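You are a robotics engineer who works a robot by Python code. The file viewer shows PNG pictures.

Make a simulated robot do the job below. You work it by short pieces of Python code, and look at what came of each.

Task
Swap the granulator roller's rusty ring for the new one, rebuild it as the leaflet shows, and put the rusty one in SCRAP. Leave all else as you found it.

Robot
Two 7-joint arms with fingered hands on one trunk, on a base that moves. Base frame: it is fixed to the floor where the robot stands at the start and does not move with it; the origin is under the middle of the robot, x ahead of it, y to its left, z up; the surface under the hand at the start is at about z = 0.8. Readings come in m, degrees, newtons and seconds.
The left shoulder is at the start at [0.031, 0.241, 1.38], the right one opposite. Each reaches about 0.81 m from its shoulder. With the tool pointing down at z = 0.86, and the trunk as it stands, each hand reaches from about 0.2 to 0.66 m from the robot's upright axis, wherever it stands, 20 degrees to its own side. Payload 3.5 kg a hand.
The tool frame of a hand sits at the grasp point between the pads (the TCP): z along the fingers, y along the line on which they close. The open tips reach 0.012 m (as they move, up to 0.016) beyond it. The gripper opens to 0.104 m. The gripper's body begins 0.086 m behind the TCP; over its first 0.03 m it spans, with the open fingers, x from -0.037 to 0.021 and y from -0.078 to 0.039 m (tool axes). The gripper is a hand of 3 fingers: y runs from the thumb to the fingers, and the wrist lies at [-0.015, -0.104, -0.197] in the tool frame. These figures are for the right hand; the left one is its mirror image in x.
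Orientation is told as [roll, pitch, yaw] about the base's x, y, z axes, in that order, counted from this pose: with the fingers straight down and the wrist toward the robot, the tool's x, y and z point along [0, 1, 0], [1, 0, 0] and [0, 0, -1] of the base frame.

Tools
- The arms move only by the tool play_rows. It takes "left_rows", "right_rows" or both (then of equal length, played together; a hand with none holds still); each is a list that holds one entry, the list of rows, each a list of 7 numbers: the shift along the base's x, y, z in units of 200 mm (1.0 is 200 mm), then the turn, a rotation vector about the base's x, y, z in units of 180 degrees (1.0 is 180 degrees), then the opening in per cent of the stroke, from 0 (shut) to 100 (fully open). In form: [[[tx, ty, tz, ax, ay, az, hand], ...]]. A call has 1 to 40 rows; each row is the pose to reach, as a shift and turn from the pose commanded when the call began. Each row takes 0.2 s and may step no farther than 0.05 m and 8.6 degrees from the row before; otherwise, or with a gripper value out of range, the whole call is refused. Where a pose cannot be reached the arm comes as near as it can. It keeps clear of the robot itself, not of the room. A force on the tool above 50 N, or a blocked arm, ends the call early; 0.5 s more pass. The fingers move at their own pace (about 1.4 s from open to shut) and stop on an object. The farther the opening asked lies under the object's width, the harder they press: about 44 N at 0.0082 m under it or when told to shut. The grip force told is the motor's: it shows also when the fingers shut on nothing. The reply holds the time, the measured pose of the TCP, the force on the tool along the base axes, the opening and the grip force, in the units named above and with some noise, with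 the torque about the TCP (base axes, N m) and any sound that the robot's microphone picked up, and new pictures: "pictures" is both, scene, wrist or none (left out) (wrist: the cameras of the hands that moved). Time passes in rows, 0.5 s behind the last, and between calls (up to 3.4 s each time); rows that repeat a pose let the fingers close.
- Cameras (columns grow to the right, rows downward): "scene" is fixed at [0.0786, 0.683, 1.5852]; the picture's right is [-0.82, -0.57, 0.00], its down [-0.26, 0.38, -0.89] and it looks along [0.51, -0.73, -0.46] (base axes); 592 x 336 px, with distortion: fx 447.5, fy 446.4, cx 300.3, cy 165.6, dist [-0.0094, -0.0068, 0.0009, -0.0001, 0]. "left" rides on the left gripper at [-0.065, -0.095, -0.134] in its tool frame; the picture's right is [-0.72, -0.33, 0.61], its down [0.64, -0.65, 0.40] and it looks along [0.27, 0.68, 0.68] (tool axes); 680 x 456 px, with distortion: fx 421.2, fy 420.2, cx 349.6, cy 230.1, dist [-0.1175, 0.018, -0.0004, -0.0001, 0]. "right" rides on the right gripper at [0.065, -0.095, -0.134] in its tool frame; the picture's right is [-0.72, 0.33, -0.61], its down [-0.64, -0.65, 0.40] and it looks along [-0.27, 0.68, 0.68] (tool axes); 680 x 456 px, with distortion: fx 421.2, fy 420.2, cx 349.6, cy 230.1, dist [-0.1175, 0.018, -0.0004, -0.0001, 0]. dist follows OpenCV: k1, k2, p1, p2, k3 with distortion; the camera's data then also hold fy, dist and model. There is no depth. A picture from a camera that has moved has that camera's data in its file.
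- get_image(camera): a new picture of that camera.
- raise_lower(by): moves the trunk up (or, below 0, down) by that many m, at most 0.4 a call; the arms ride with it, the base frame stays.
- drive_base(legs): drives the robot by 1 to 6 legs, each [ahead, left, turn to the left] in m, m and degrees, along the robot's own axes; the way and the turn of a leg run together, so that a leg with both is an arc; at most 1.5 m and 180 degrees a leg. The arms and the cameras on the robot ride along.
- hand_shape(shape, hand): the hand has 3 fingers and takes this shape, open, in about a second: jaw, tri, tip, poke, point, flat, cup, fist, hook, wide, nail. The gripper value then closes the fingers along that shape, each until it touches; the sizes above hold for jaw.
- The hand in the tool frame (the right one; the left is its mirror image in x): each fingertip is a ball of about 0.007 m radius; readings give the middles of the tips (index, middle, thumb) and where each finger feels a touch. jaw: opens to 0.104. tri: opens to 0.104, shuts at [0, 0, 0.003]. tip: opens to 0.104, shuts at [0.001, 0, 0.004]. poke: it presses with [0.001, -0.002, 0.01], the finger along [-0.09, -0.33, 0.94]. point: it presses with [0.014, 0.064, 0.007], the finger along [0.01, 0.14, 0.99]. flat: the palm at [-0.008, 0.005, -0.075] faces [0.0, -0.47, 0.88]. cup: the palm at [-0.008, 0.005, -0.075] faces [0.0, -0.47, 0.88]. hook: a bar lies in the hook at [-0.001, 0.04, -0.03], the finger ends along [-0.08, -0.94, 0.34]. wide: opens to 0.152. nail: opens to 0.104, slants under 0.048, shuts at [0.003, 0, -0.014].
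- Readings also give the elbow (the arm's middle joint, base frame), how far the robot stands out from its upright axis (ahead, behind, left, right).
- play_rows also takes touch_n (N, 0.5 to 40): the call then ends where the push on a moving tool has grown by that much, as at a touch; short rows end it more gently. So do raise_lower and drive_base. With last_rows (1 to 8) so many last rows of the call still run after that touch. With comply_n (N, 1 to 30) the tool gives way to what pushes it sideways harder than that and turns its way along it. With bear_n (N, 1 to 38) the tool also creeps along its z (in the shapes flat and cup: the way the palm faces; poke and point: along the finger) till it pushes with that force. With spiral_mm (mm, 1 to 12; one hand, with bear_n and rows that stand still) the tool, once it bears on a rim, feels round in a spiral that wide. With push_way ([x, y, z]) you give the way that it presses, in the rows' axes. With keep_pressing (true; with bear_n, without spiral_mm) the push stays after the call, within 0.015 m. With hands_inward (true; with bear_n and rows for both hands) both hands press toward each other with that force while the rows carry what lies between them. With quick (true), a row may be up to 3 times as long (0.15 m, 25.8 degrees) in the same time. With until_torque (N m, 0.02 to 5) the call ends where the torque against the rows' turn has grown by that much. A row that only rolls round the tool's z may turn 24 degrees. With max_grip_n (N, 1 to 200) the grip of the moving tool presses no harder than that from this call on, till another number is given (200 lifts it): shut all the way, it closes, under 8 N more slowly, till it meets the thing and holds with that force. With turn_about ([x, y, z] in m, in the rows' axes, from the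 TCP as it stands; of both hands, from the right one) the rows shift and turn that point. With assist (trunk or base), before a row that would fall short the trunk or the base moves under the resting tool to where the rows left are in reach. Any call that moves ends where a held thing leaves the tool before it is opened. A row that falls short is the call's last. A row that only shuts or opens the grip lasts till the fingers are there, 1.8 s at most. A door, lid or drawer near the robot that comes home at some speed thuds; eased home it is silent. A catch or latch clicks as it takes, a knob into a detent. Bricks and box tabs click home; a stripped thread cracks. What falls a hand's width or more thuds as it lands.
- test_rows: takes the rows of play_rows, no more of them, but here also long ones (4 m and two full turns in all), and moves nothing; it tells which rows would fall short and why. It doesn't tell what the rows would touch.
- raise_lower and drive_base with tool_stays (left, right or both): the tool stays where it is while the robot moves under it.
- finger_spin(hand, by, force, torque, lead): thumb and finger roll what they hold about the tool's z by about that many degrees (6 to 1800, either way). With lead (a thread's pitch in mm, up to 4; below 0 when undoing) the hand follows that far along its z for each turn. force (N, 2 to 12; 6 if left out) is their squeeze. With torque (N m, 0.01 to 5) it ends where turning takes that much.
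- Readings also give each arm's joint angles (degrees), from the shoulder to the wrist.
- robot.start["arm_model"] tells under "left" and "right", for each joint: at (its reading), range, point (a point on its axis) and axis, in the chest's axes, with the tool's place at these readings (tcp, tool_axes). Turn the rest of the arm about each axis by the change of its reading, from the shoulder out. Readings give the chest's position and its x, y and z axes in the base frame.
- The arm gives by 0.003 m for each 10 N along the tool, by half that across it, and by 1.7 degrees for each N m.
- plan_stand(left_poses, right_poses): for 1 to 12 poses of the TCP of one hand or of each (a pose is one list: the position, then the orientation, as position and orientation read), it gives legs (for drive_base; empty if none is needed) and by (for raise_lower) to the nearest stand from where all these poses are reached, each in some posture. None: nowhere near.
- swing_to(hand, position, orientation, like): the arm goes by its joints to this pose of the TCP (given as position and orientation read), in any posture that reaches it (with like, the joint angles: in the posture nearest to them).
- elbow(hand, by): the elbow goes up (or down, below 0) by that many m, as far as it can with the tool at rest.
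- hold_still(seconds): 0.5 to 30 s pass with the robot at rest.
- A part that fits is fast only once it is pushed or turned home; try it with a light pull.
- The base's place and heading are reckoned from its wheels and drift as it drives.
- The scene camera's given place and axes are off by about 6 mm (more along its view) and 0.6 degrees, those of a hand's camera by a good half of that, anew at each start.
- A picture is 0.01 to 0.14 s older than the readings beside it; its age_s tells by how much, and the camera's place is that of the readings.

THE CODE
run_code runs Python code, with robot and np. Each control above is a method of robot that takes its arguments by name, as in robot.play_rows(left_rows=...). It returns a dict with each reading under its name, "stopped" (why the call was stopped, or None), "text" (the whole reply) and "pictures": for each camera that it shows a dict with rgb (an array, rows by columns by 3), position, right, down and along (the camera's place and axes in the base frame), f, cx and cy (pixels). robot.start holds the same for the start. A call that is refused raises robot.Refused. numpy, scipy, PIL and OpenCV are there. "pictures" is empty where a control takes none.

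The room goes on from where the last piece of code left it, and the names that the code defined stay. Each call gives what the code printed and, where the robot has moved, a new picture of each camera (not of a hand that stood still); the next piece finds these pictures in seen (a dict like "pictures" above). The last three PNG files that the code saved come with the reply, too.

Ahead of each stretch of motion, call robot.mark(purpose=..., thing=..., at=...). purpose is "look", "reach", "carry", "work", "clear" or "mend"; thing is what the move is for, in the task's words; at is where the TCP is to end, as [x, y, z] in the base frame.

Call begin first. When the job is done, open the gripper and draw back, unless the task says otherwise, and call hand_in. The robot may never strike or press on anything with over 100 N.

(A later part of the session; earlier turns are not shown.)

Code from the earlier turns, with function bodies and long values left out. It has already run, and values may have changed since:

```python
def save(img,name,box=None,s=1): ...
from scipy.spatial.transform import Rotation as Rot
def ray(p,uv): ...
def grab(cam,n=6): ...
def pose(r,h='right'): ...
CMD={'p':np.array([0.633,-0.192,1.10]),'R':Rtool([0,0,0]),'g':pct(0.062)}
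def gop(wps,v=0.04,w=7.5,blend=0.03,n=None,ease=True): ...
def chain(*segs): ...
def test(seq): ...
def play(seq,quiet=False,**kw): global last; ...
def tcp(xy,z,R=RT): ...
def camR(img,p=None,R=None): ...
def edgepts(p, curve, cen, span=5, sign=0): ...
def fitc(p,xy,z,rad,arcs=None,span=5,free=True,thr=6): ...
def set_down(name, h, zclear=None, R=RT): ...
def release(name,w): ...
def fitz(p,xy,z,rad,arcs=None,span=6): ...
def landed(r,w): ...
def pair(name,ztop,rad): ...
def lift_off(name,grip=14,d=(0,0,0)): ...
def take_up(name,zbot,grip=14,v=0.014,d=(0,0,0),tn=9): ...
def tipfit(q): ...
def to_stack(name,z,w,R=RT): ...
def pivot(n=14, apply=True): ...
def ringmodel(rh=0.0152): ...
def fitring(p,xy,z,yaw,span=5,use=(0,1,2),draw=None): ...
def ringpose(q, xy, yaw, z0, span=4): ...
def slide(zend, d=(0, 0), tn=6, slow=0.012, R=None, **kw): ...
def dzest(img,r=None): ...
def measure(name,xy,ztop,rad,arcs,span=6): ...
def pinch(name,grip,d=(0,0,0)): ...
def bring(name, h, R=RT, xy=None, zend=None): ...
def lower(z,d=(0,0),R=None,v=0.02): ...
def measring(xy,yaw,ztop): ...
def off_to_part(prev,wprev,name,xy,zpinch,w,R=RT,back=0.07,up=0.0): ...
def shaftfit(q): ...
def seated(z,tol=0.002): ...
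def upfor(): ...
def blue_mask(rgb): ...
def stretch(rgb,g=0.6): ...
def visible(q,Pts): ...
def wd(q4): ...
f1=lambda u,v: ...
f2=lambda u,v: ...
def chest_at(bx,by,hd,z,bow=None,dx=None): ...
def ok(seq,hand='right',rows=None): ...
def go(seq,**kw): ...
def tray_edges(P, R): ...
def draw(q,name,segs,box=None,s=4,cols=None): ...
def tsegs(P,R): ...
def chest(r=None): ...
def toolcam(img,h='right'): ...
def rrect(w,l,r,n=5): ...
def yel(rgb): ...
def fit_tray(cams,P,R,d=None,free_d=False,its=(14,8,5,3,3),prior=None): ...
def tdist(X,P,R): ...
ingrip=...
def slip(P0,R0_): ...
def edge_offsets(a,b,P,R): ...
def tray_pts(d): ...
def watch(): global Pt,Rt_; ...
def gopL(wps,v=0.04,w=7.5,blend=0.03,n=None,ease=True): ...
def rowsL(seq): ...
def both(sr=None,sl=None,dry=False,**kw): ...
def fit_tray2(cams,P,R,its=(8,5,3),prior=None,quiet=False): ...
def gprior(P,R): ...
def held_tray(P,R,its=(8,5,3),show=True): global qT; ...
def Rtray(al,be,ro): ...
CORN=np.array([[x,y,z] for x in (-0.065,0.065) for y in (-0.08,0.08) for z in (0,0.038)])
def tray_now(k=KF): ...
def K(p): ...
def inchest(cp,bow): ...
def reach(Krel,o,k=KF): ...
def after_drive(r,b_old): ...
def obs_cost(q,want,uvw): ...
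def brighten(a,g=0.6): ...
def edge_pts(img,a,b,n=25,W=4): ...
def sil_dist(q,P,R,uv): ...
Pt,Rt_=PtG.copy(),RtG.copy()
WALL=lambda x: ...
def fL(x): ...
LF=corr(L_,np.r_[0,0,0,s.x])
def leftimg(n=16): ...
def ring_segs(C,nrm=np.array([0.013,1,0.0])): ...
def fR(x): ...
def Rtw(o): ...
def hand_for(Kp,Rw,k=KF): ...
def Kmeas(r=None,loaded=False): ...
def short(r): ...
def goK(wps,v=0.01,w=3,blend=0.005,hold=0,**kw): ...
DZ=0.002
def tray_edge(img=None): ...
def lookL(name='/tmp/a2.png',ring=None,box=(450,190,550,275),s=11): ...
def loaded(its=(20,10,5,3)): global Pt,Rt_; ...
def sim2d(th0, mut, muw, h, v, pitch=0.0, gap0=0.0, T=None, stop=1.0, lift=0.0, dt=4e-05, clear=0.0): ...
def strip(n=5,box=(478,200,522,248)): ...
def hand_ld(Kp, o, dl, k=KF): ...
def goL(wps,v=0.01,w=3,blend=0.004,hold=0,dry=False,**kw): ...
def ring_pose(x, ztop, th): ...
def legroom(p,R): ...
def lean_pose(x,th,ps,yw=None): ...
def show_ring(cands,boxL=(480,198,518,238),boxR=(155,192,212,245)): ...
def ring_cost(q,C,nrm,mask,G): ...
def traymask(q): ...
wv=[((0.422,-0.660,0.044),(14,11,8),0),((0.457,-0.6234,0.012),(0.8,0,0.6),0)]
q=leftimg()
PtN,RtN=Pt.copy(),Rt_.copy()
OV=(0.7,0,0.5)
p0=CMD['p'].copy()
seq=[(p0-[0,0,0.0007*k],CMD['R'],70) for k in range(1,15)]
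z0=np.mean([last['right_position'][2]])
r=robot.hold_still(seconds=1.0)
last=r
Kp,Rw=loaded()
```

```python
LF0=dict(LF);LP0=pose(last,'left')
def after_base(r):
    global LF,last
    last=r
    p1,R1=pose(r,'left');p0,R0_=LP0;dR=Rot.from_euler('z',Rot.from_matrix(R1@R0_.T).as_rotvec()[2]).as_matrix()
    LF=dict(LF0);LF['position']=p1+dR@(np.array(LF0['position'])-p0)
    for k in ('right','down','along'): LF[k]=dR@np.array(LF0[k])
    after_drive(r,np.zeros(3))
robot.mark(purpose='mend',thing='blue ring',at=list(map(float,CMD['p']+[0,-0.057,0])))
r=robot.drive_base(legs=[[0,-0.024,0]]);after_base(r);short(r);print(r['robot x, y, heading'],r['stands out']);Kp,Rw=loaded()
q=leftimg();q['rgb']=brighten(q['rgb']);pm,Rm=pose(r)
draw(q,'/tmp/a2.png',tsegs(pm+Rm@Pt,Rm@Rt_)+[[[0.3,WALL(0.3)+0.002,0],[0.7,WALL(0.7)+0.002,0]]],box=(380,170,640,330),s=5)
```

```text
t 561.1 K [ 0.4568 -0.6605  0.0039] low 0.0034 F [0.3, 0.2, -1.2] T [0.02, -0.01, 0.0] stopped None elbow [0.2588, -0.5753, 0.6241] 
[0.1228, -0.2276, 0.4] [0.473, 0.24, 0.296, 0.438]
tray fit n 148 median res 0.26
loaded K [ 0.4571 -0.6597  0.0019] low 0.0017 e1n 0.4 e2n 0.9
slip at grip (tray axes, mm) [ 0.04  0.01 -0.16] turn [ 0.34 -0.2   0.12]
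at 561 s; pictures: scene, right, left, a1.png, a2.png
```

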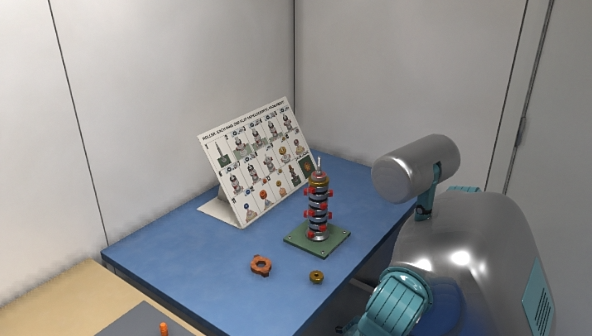

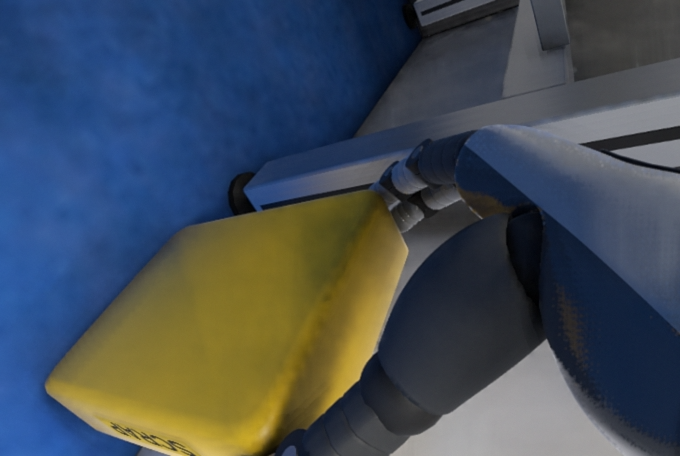

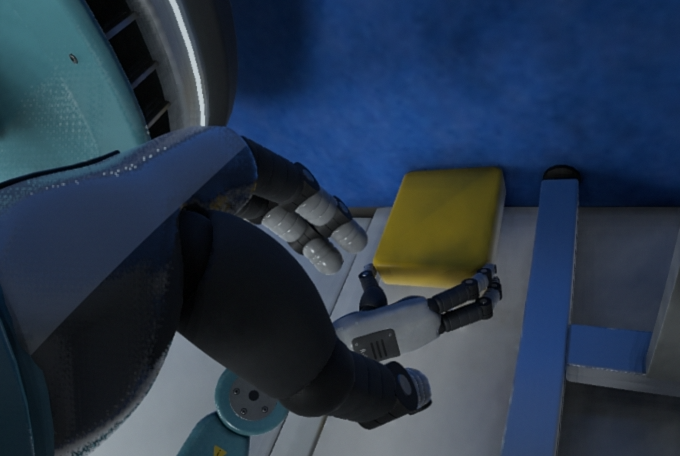

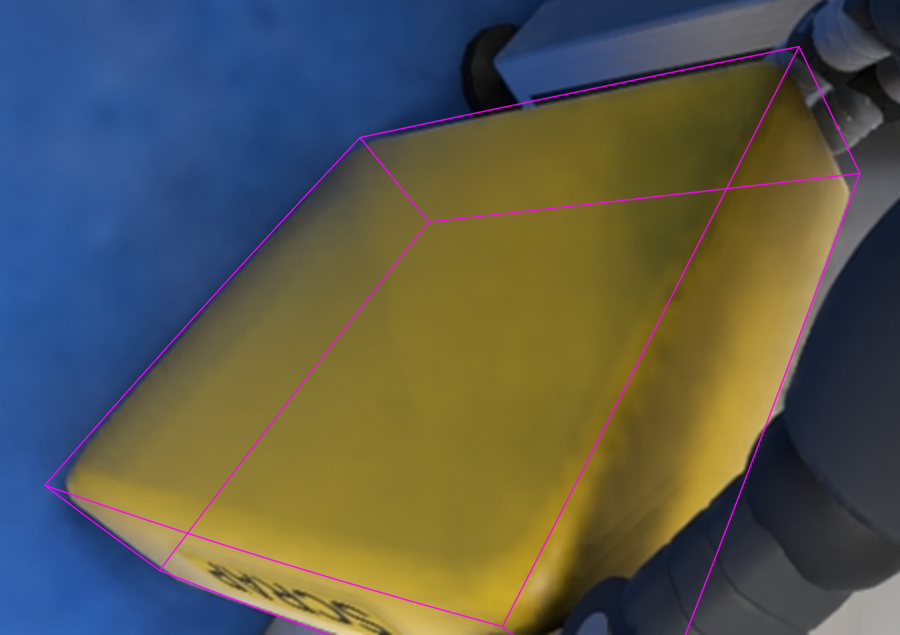

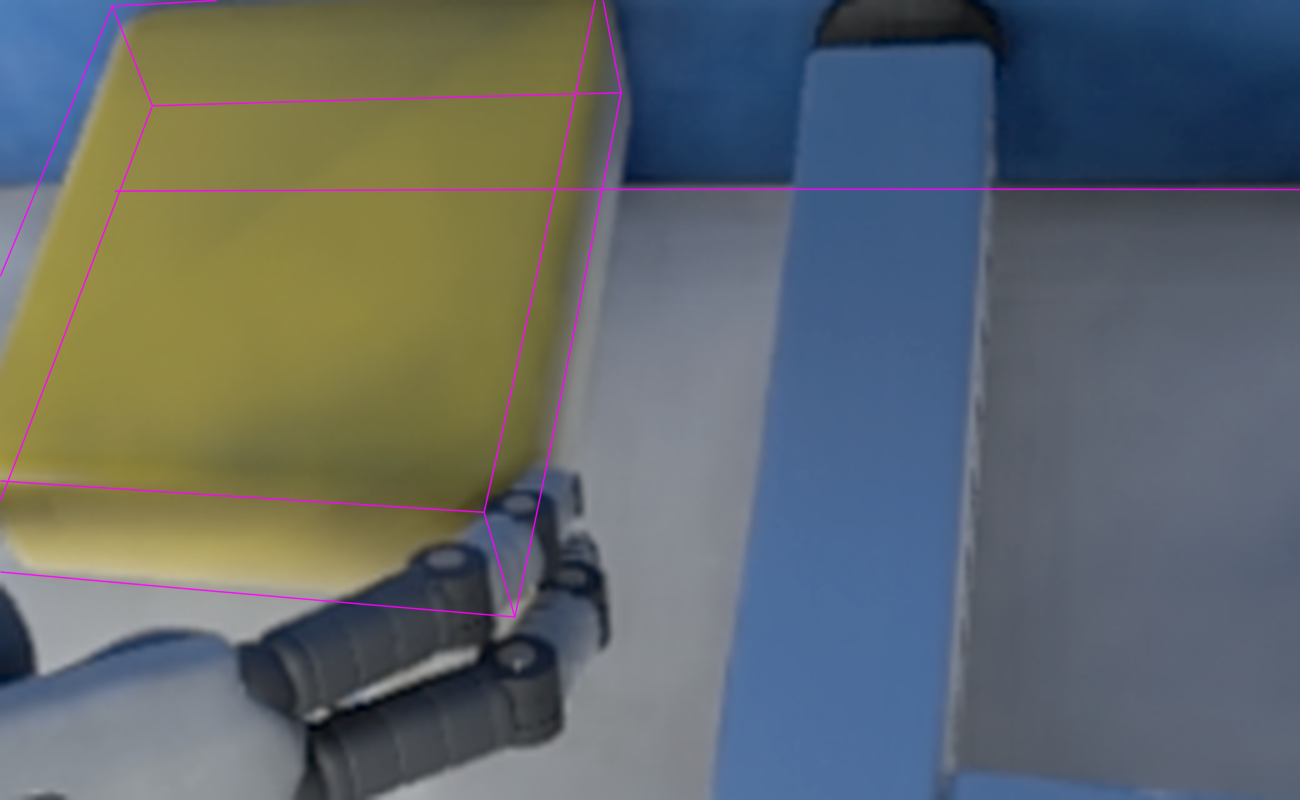

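```python
q=leftimg(30);img=q['rgb']
def plane_of(a,b,n=20,W=4):
    e=edge_pts(img,a,b,n,W);D=np.array([ray(q,u)[1] for u in e]);D/=np.linalg.norm(D,axis=1)[:,None];nrm=np.linalg.svd(D)[2][-1];return nrm*np.sign(nrm[0]+1e-9),np.std(D@nrm)*421
save(brighten(img),'/tmp/a2.png',box=(360,155,600,315),s=6)
for nm,a,b in [('leg left',(537,215),(503,440)),('leg right',(578,215),(559,440)),('tray near',(389.5,212),(375,255)),('tray near low',(401.5,178),(392,203)),('tray far',(503.5,214),(495.5,260)),('tray low',(413,171.5),(494,167.5)),('tray top',(388,283.5),(436,286.5)),('wall',(585,207.5),(672,208))]:
    n_,e_=plane_of(a,b);print(nm,np.round(n_,4),'rms px',round(e_,2),'angle of z to the plane %.2f, of x %.2f'%(np.degrees(np.arcsin(n_[2])),np.degrees(np.arcsin(n_@[1,-0.013,0]))),'model long axis %.2f, width axis %.2f'%(np.degrees(np.arcsin(n_@Rw[:,1])),np.degrees(np.arcsin(n_@Rw[:,0]))))
print(np.round(Rw,4),LF['position'],last['left_position'])
```

```text
leg left [ 0.9854 -0.1701 -0.009 ] rms px 0.35 angle of z to the plane -0.52, of x 80.97 model long axis -0.09, width axis 81.12
leg right [ 0.9978 -0.066  -0.0051] rms px 1.28 angle of z to the plane -0.29, of x 87.04 model long axis 0.18, width axis 87.12
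tray near [ 0.837  -0.5464 -0.0276] rms px 0.03 angle of z to the plane -1.58, of x 57.58 model long axis -1.38, width axis 57.76
tray near low [ 0.8345 -0.5506 -0.0228] rms px 0.06 angle of z to the plane -1.31, of x 57.31 model long axis -1.11, width axis 57.49
tray far [ 0.9654 -0.2602 -0.0169] rms px 0.36 angle of z to the plane -0.97, of x 75.65 model long axis -0.59, width axis 75.82
tray low [ 0.0009 -0.7543  0.6565] rms px 0.11 angle of z to the plane 41.03, of x 0.61 model long axis 40.64, width axis 0.41
tray top [ 0.0254 -0.5421  0.8399] rms px 0.06 angle of z to the plane 57.13, of x 1.86 model long axis 56.76, width axis 1.54
wall [ 0.0056  0.6858 -0.7277] rms px 0.1 angle of z to the plane -46.70, of x -0.19 model long axis -46.30, width axis 0.05
[[ 0.9998  0.0087 -0.0158]
 [-0.0159  0.0068 -0.9999]
 [-0.0086  0.9999  0.0069]] [ 0.5723 -0.2737  0.4038] [0.4839, -0.409, 0.3299]
at 561 s; pictures: a2.png
```

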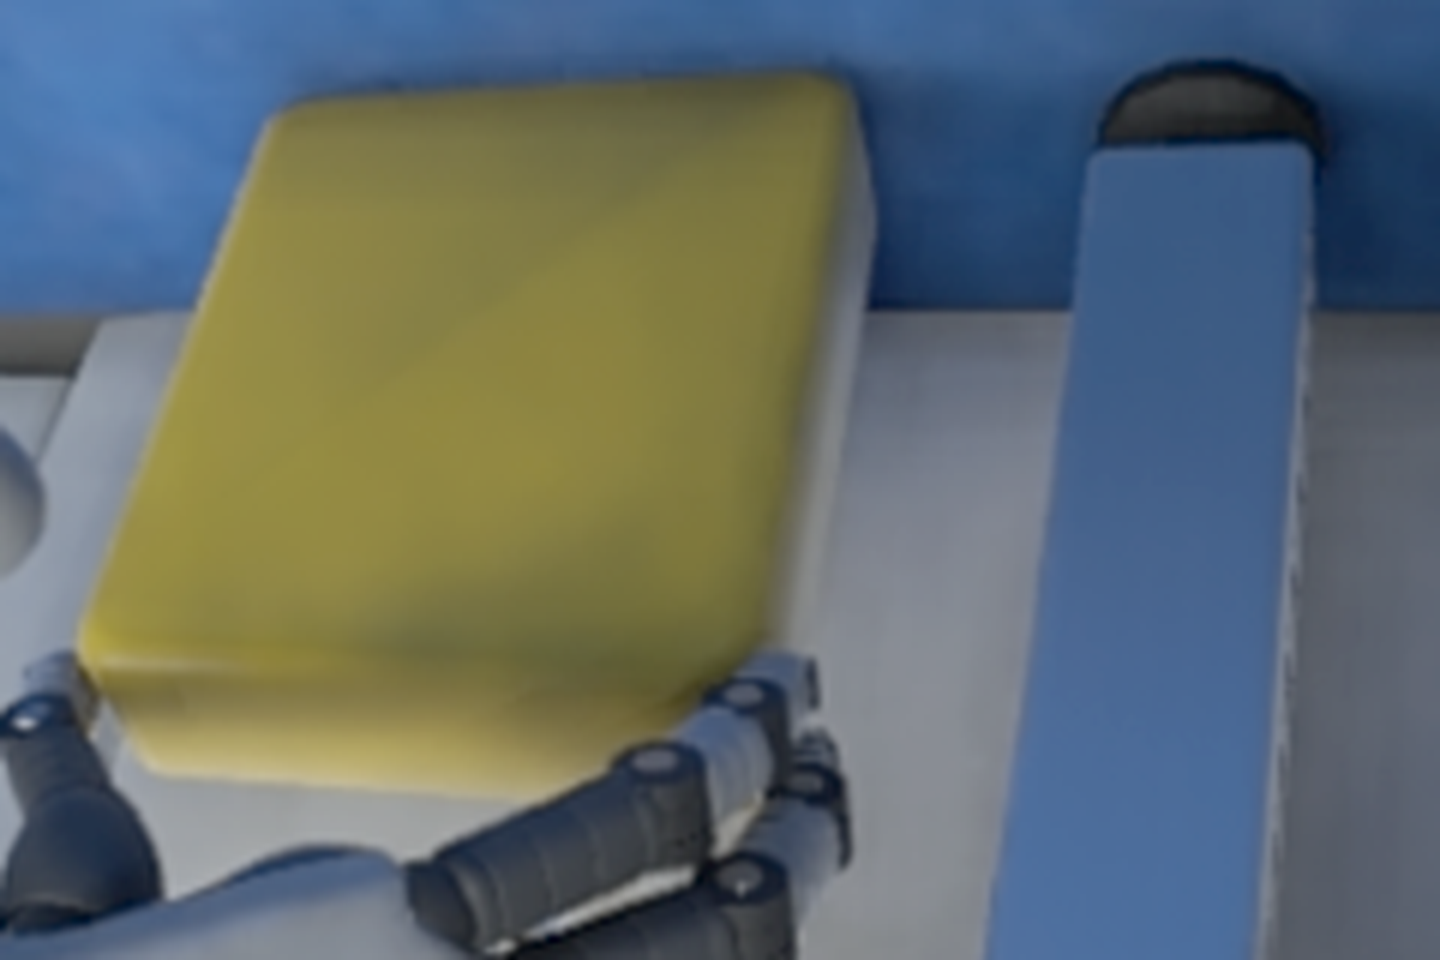

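```python
print(z0,last['right_position'],last['chest position'])
r=robot.raise_lower(by=-0.0007);last=r
r=robot.hold_still(seconds=1.0);last=r;short(r);print('dz from contact',round(r['right_position'][2]-z0,4),r['chest position']);Kp,Rw=loaded()
```

```text
0.1529 [0.3977, -0.6391, 0.1545] [0.2923, -0.2241, 0.9074]
t 562.7 K [ 0.4567 -0.6607  0.0034] low 0.0029 F [0.37, 0.07, -1.22] T [0.03, -0.02, 0.0] stopped None elbow [0.2579, -0.575, 0.6222] 
dz from contact 0.0011 [0.2923, -0.2241, 0.9074]
tray fit n 148 median res 0.29
loaded K [ 0.4568 -0.6592  0.0013] low 0.0011 e1n 0.3 e2n 0.8
slip at grip (tray axes, mm) [ 0.12  0.01 -0.21] turn [ 0.47  0.01 -0.01]
at 563 s; pictures: scene, a1.png
```

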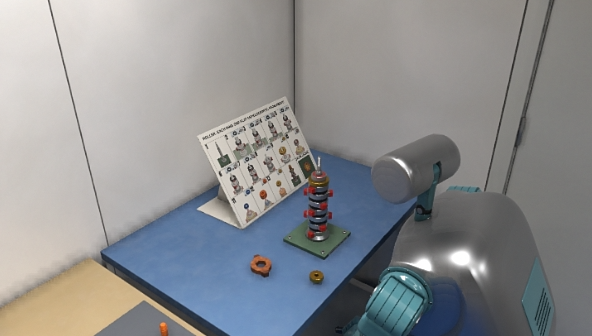

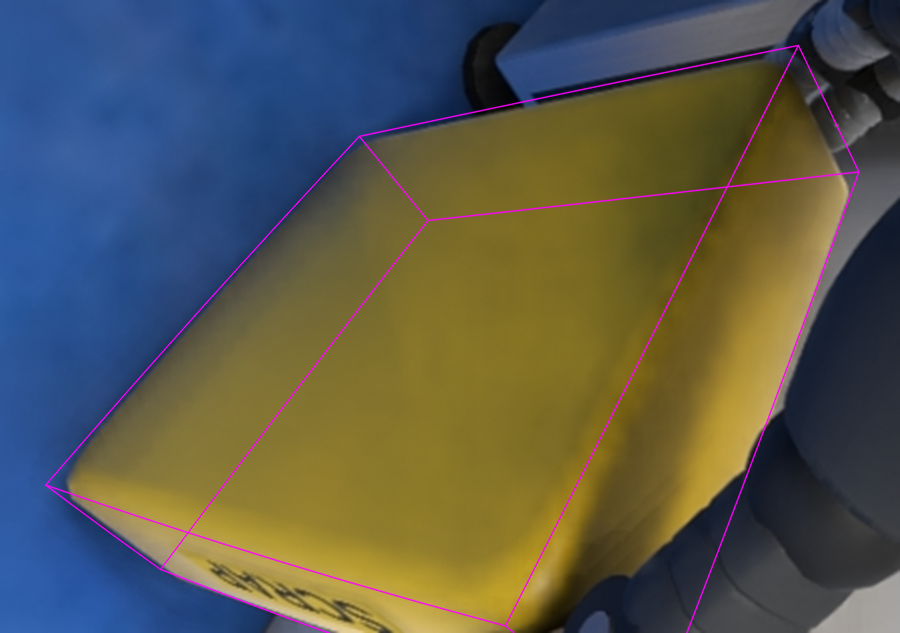

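```python
robot.mark(purpose='mend',thing='blue ring',at=list(map(float,pose(last)[0]+[0,-0.034,0])))
r=robot.drive_base(legs=[[0,-0.034,0]]);after_base(r);short(r);print(r['robot x, y, heading'],r['stands out'])
Kp,Rw=loaded()
q=leftimg(24);save(brighten(q['rgb']),'/tmp/a2.png',box=(360,150,600,315),s=6)
```

```text
t 563.9 K [ 0.458  -0.6936  0.0052] low 0.0049 F [-1.7, 1.9, 3.1] T [0.19, -0.08, 0.07] stopped None elbow [0.2577, -0.6096, 0.6227] 
[0.1214, -0.2584, 0.5] [0.473, 0.24, 0.296, 0.436]
tray fit n 142 median res 0.16
loaded K [ 0.459  -0.6743 -0.0004] low -0.0004 e1n -6.5 e2n 0.6
slip at grip (tray axes, mm) [ 0.32 -2.36 -0.35] turn [6.91 0.22 0.13]
at 564 s; pictures: scene, right, left, a1.png, a2.png
```

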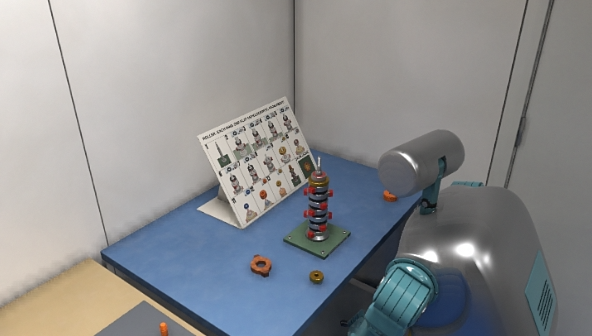

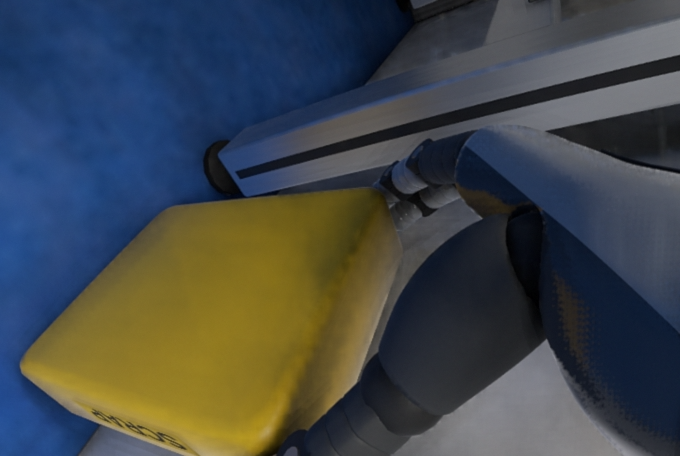

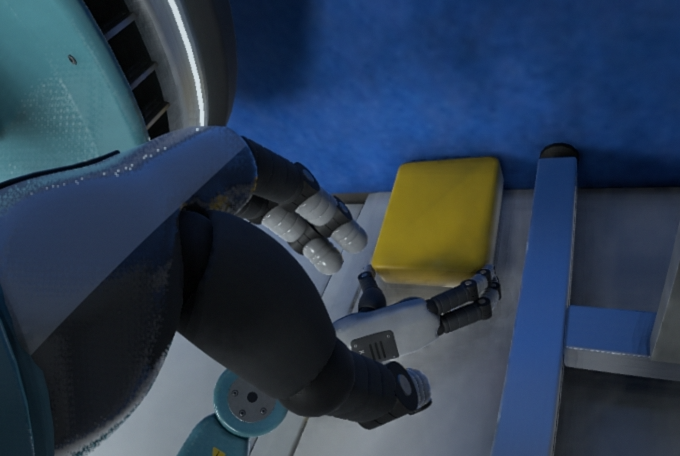

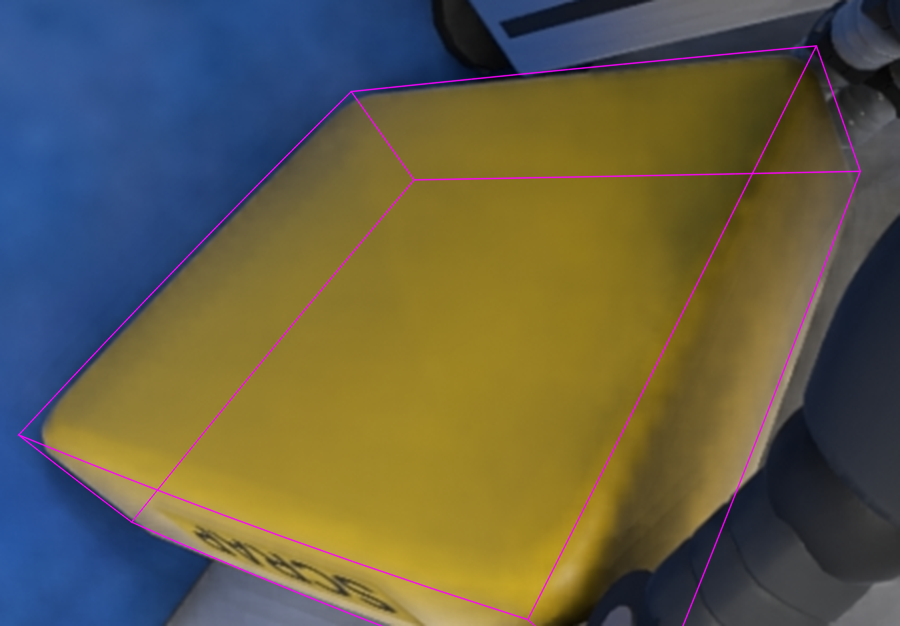

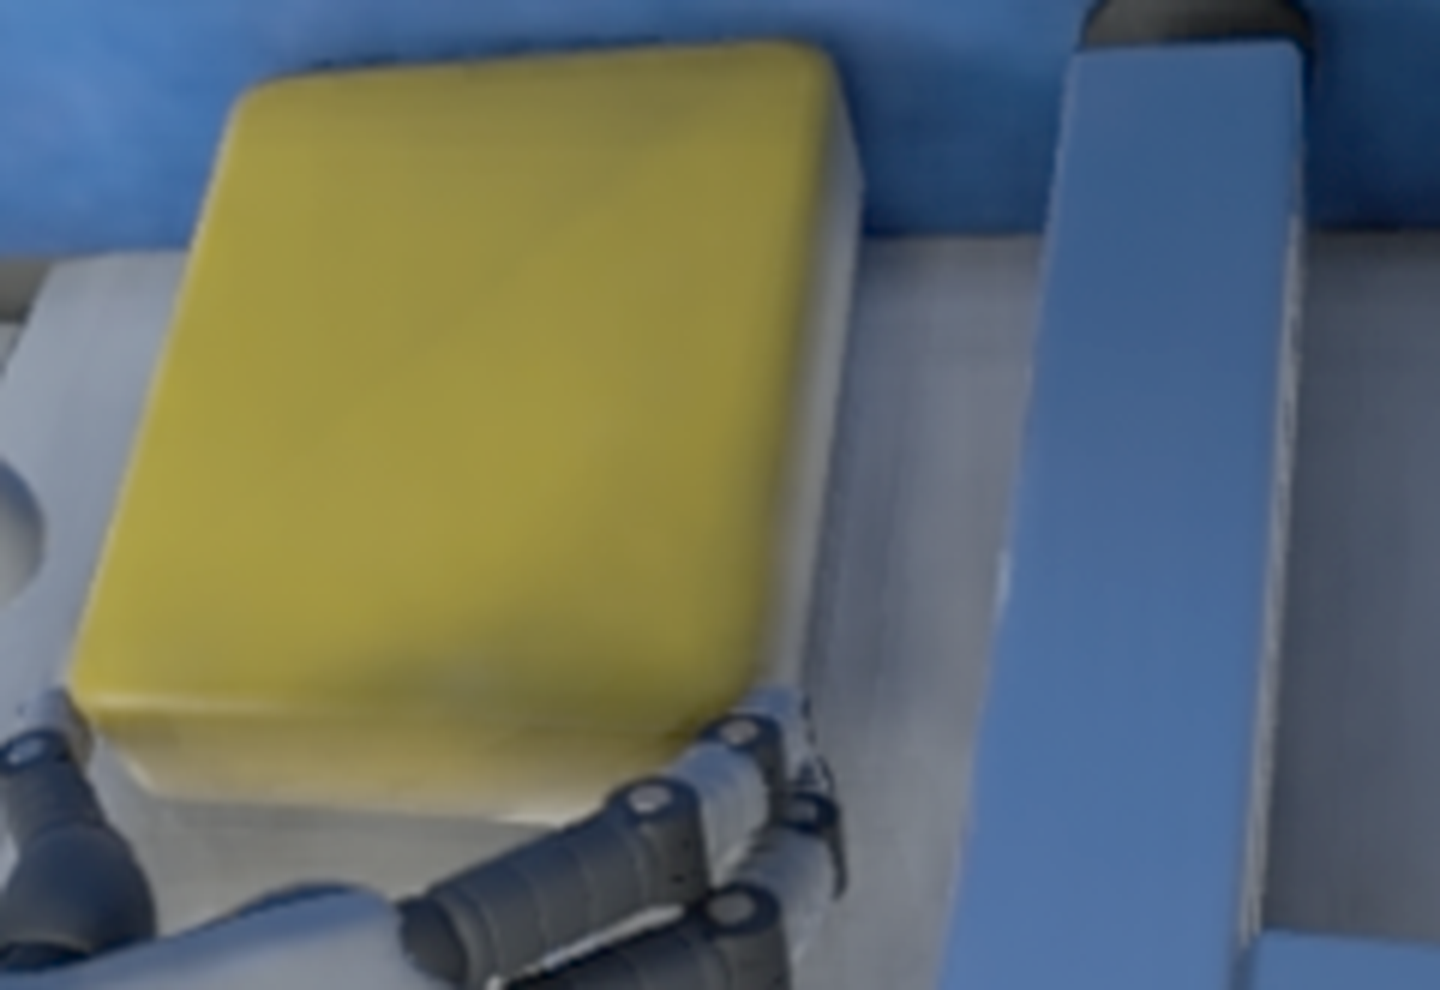

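```python
r=robot.hold_still(seconds=1.0);last=r;short(r);print(r['right_gripper_width'],r['right_finger_force'],r['right_fingertips'],r['right_touch'])
Kp,Rw=loaded();ingrip()
save(grab('right',12)['rgb'],'/tmp/a2.png',box=(330,120,500,280),s=6)
```

```text
t 564.9 K [ 0.4581 -0.694   0.0048] low 0.0045 F [-0.42, 0.32, -0.3] T [0.01, 0.0, -0.02] stopped None elbow [0.2577, -0.6096, 0.6227] 
0.1262 36.3 [[0.0064, 0.067, -0.004], [-0.0097, 0.0686, -0.0017], [0.001, -0.0714, -0.0052]] [[0.0067, 0.0635, -0.0112], [-0.0105, 0.064, -0.0019], [0.0007, -0.0661, -0.0092]]
tray fit n 140 median res 0.31
loaded K [ 0.4585 -0.6907  0.0026] low 0.0026 e1n -1.1 e2n 0.8
slip at grip (tray axes, mm) [0.26 0.22 0.81] turn [1.51 0.04 0.03]
long axis [ 0.007 -0.019  1.   ] open side [-0.014 -1.    -0.019] lowest 0.005
tips in tray (mm) [[70.7, 69.9, 10.5], [72.5, 74.2, 26.1], [-67.6, 75.6, 16.3]]
touch in tray [[67.3, 76.4, 7.4], [67.9, 74.8, 26.8], [-62.2, 79.3, 14.9]]
at 565 s; pictures: scene, a1.png, a2.png
```

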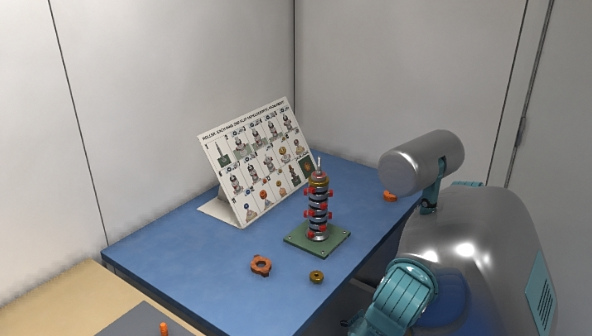

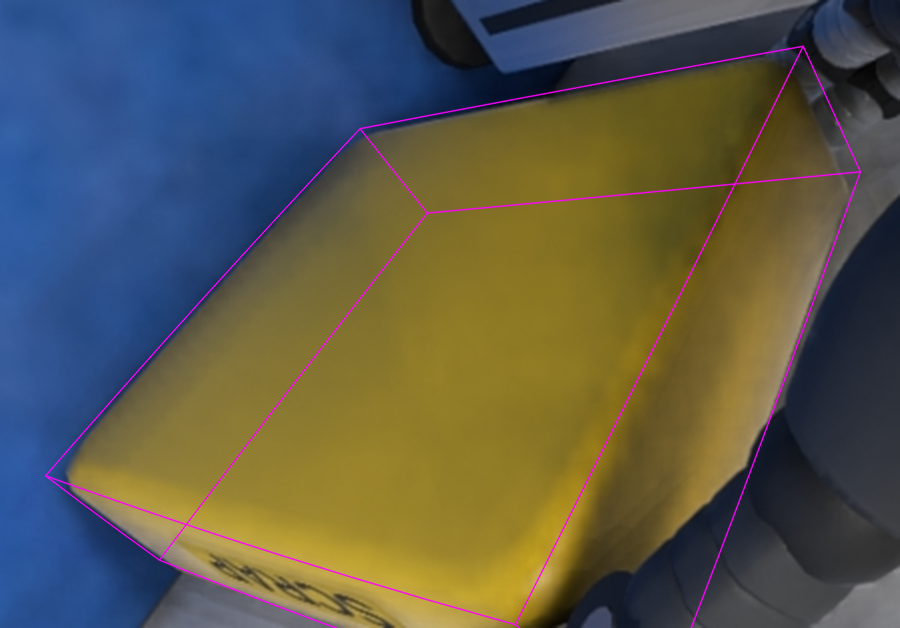

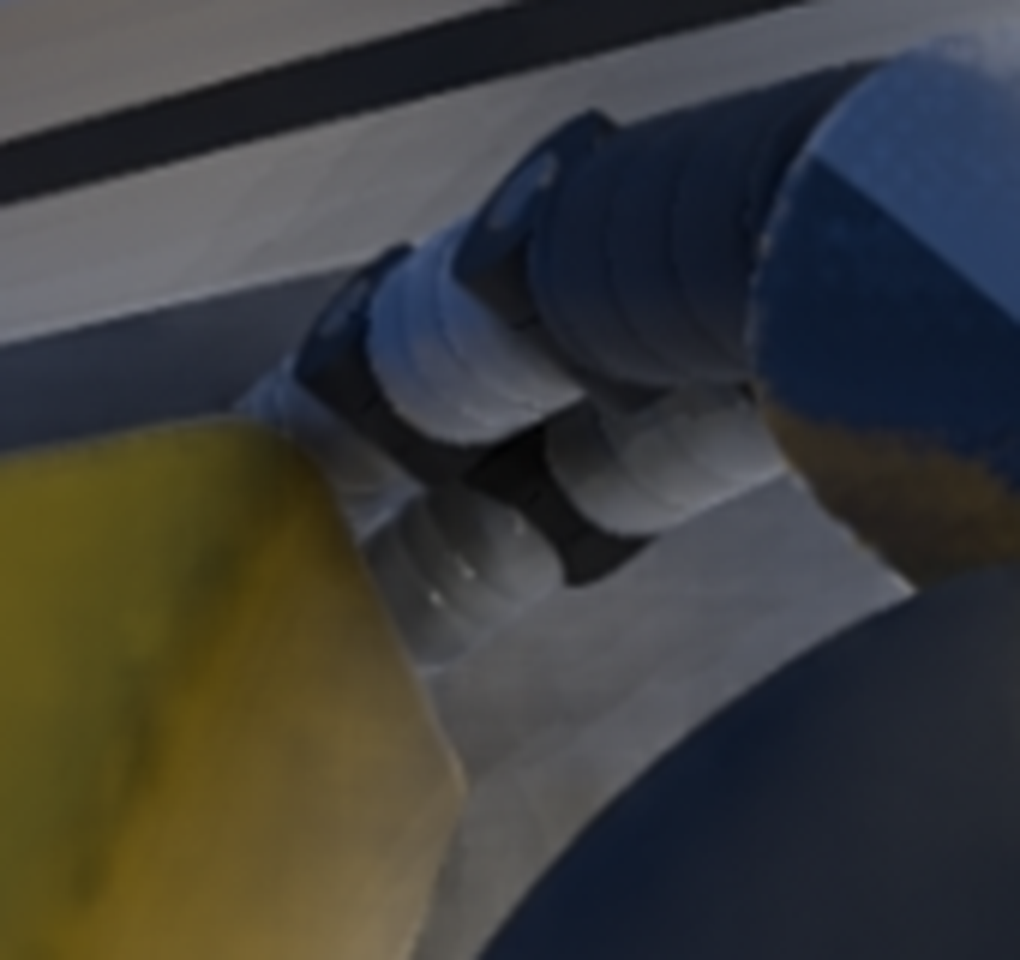

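```python
PtL,RtL=Pt.copy(),Rt_.copy()
PtN,RtN=Pt.copy(),Rt_.copy();PtG,RtG=Pt.copy(),Rt_.copy()
CMD['p'],CMD['R']=pose(last);pv=pivot(n=20,apply=False);print(pv)
if np.linalg.norm(pv-CMD['p'])<0.004: CMD['p']=pv.copy()
ws=[((0.4585,-0.699,0.0052),(3,0,0.4),0)]
ws2=[((0.4585,-0.7005,0.018),(10,0,0.4),0),((0.4585,-0.7015,0.060),(19,0,0.4),0),((0.4585,-0.7015,0.10),(25,0,0.4),0)]
seq=gop([(*hand_ld(*a),70) for a in ws+ws2],v=0.008,w=2,blend=0.004)
print('leg',min(legroom(p,R) for p,R,g in seq),'low',np.round([(p+(PtN+CORN@RtN.T)@R.T)[:,2].min()-DZ for p,R,g in seq[:8]],4),ok(seq))
```

```text
pivot - tracked (mm) [-0.38  0.89 -0.57] n 12 rms 0.28
[ 0.3981 -0.6724  0.1547]
leg 21.2 low [0.0023 0.0029 0.0035 0.0052 0.0074 0.0099 0.0144 0.0214] True
at 565 s; pictures: scene
```

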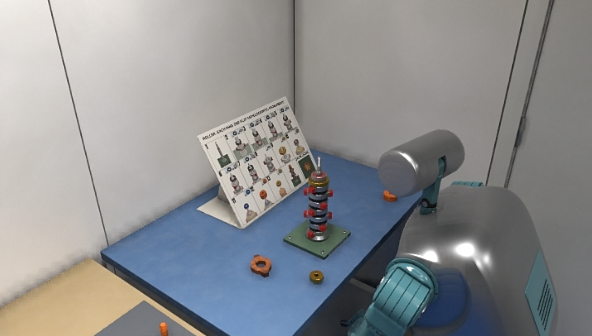

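```python
ws=[((0.4585,-0.7005,0.0062),(3,0,0.4),0)]
robot.mark(purpose='mend',thing='blue ring',at=list(map(float,hand_ld(*ws2[-1])[0])))
r=goL(ws,v=0.002,w=0.8,hold=3);Kp,Rw=loaded();ingrip()
q=leftimg(24);save(brighten(q['rgb']),'/tmp/a2.png',box=(360,150,600,315),s=6)
```

```text
err [-0.5  0.5 -1.7]
t 567.3 K [ 0.4576 -0.6992  0.0062] low 0.0044 F [0.21, 0.17, -1.77] T [0.02, 0.01, 0.01] stopped None elbow [0.2541, -0.6036, 0.6196] 
tray fit n 141 median res 0.32
loaded K [ 0.458  -0.6974  0.0032] low 0.002 e1n 1.8 e2n 1.3
slip at grip (tray axes, mm) [ 0.47 -0.71 -0.08] turn [ 0.87 -0.57  0.04]
long axis [0.007 0.037 0.999] open side [-0.023 -0.999  0.037] lowest 0.0059
tips in tray (mm) [[70.2, 70.6, 10.1], [71.7, 74.9, 26.8], [-68.2, 75.0, 16.0]]
touch in tray [[66.8, 77.2, 6.5], [67.4, 74.2, 27.7], [-62.2, 79.1, 14.6]]
at 567 s; pictures: scene, right, a1.png, a2.png
```

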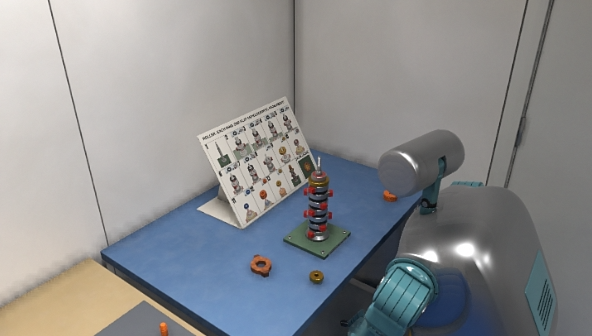

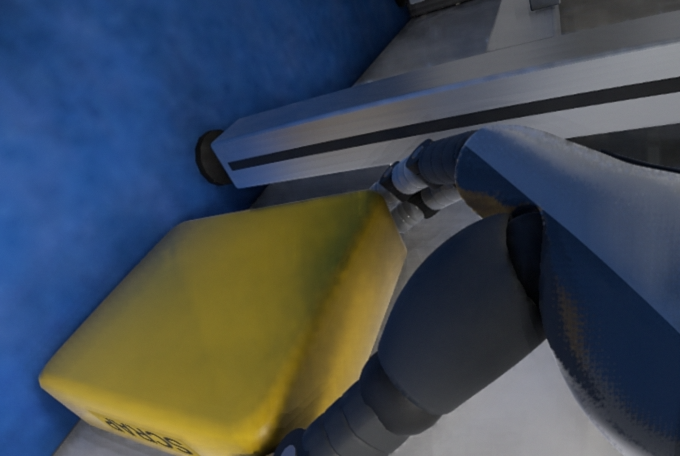

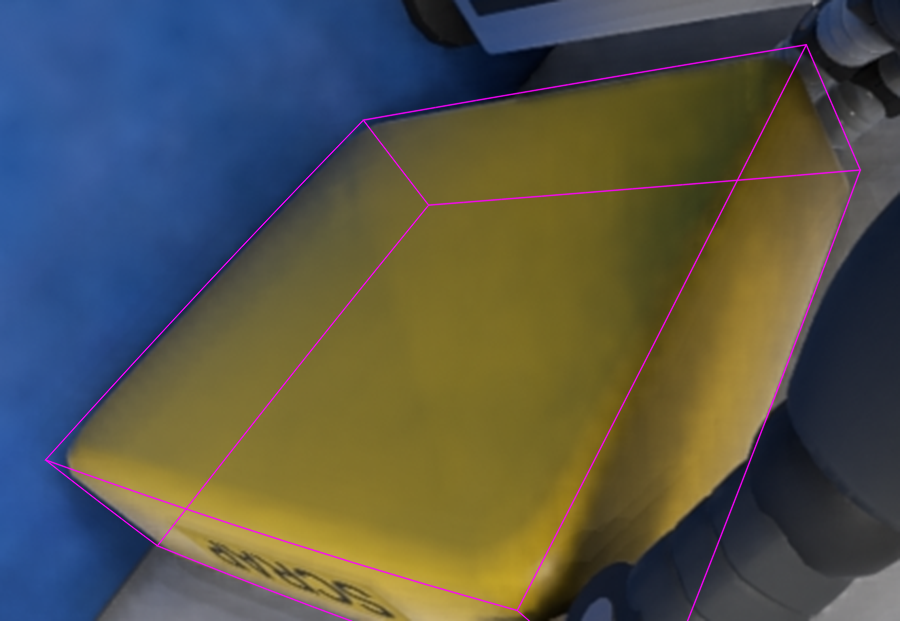

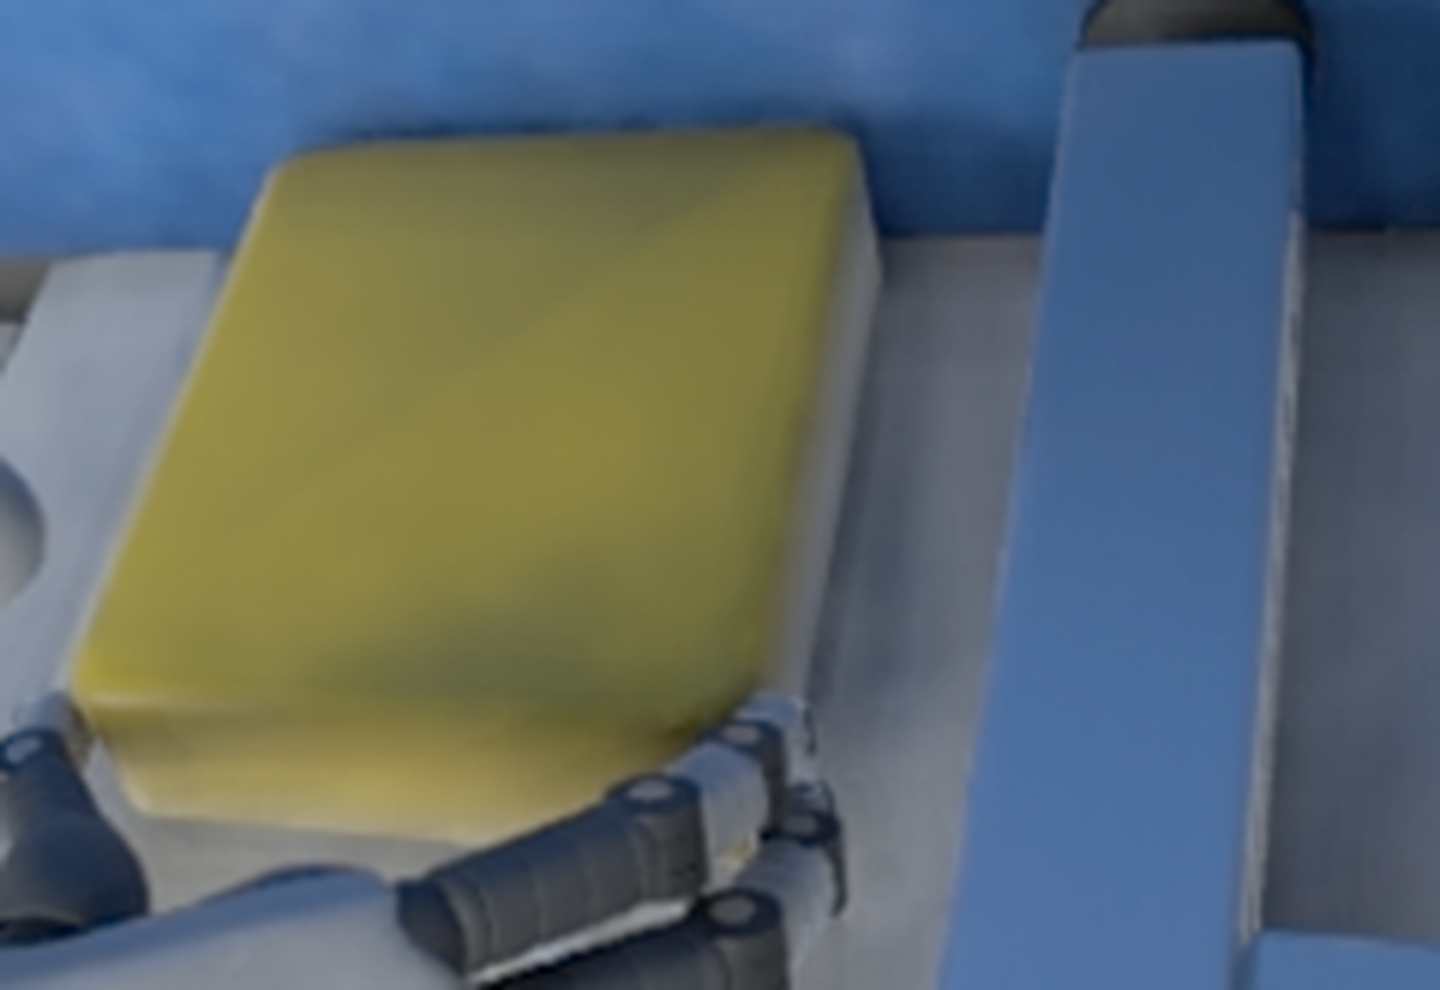

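```python
ws2=[((0.4585,-0.7025,0.018),(11,-0.3,0.4),0),((0.4585,-0.7045,0.060),(20,-0.3,0.4),0),((0.4585,-0.7055,0.105),(27,-0.3,0.4),0)]
r=goL(ws2,v=0.008,w=2,hold=2);Kp,Rw=loaded();ingrip()
q=leftimg(16);save(brighten(q['rgb']),'/tmp/a2.png',s=1.8)
```

```text
err [-1.1 -0.5 -0.3]
t 571.0 K [ 0.4571 -0.7062  0.1067] low 0.0894 F [-0.02, 0.48, -1.7] T [0.08, 0.02, 0.02] stopped None elbow [0.2071, -0.5631, 0.6226] 
tray fit n 159 median res 0.38
loaded K [ 0.457  -0.6983  0.0981] low 0.0829 e1n 23.6 e2n 0.7
slip at grip (tray axes, mm) [ 0.71 -0.99 -0.25] turn [ 3.64 -0.11 -0.29]
long axis [0.015 0.396 0.918] open side [-0.01  -0.918  0.396] lowest 0.087
tips in tray (mm) [[69.8, 70.9, 10.0], [70.8, 75.4, 26.7], [-67.5, 76.4, 17.0]]
touch in tray [[66.9, 76.6, 5.8], [67.8, 75.2, 26.4], [-62.1, 79.0, 15.4]]
at 571 s; pictures: scene, right, a1.png, a2.png
```

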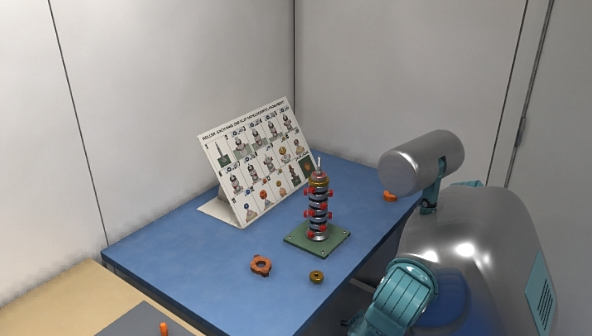

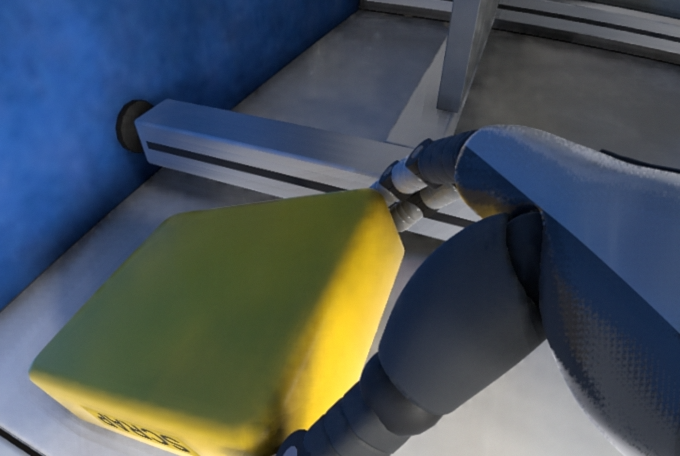

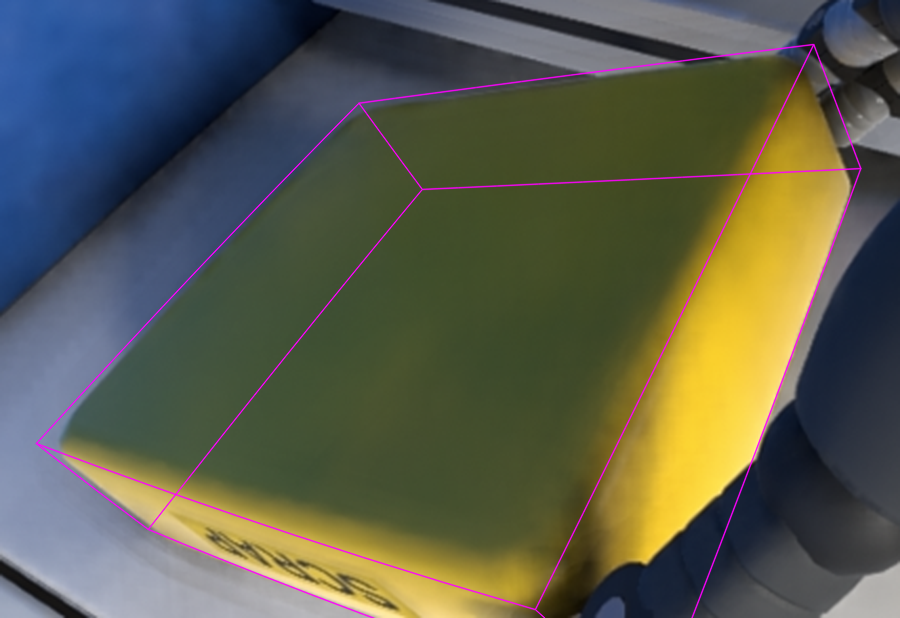

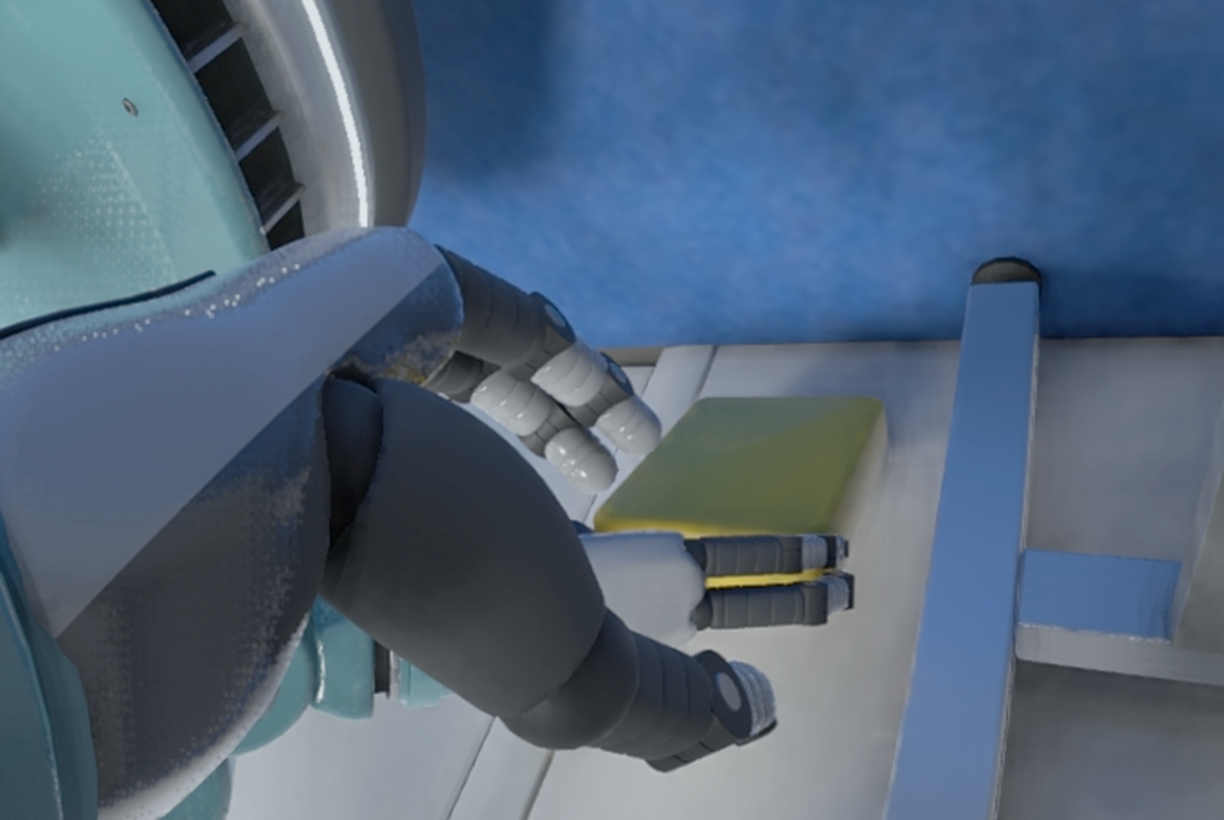

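```python
PtN,RtN=Pt.copy(),Rt_.copy();PtG,RtG=Pt.copy(),Rt_.copy()
robot.mark(purpose='mend',thing='blue ring',at=[0.18,-0.10,0.27])
r=goL([((0.452,-0.680,0.125),(24,0,0),0)],v=0.008,w=1.5)
r=robot.drive_base(legs=[[-0.205,0.475,0]]);after_base(r);short(r);print(r['robot x, y, heading'],r['stands out'],r['right_touch'],r['right_fingertips'])
Kp,Rw=loaded();ingrip()
```

```text
err [-0.8 -1.4 -0.3]
t 572.6 K [ 0.4502 -0.6816  0.1263] low 0.1108 F [-0.7, -0.6, -1.1] T [0.03, -0.02, -0.01] stopped None elbow [0.1862, -0.5621, 0.6321] 
t 575.8 K [ 0.2408 -0.2075  0.1258] low 0.1102 F [-1.1, -0.2, -2.0] T [0.09, 0.02, 0.01] stopped None elbow [-0.0241, -0.088, 0.6303] 
[-0.0872, 0.2128, 0.9] [0.473, 0.24, 0.296, 0.378] [[0.0087, 0.0632, -0.0118], [-0.0101, 0.0642, -0.0009], [0.0022, -0.0665, -0.0091]] [[0.0071, 0.0668, -0.0045], [-0.0098, 0.0676, -0.0009], [0.0018, -0.0716, -0.0054]]
tray fit n 132 median res 0.22
loaded K [ 0.2409 -0.2103  0.1253] low 0.1092 e1n 25.2 e2n 1.0
slip at grip (tray axes, mm) [ 0.33 -0.11 -0.22] turn [-1.02 -0.54  0.01]
long axis [0.009 0.426 0.905] open side [-0.015 -0.905  0.426] lowest 0.1128
tips in tray (mm) [[69.4, 71.2, 9.5], [70.5, 75.3, 26.2], [-68.9, 76.1, 16.7]]
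touch in tray [[65.7, 77.1, 4.9], [67.2, 75.5, 26.6], [-63.8, 79.2, 14.6]]
at 576 s; pictures: scene, right, left, a1.png
```

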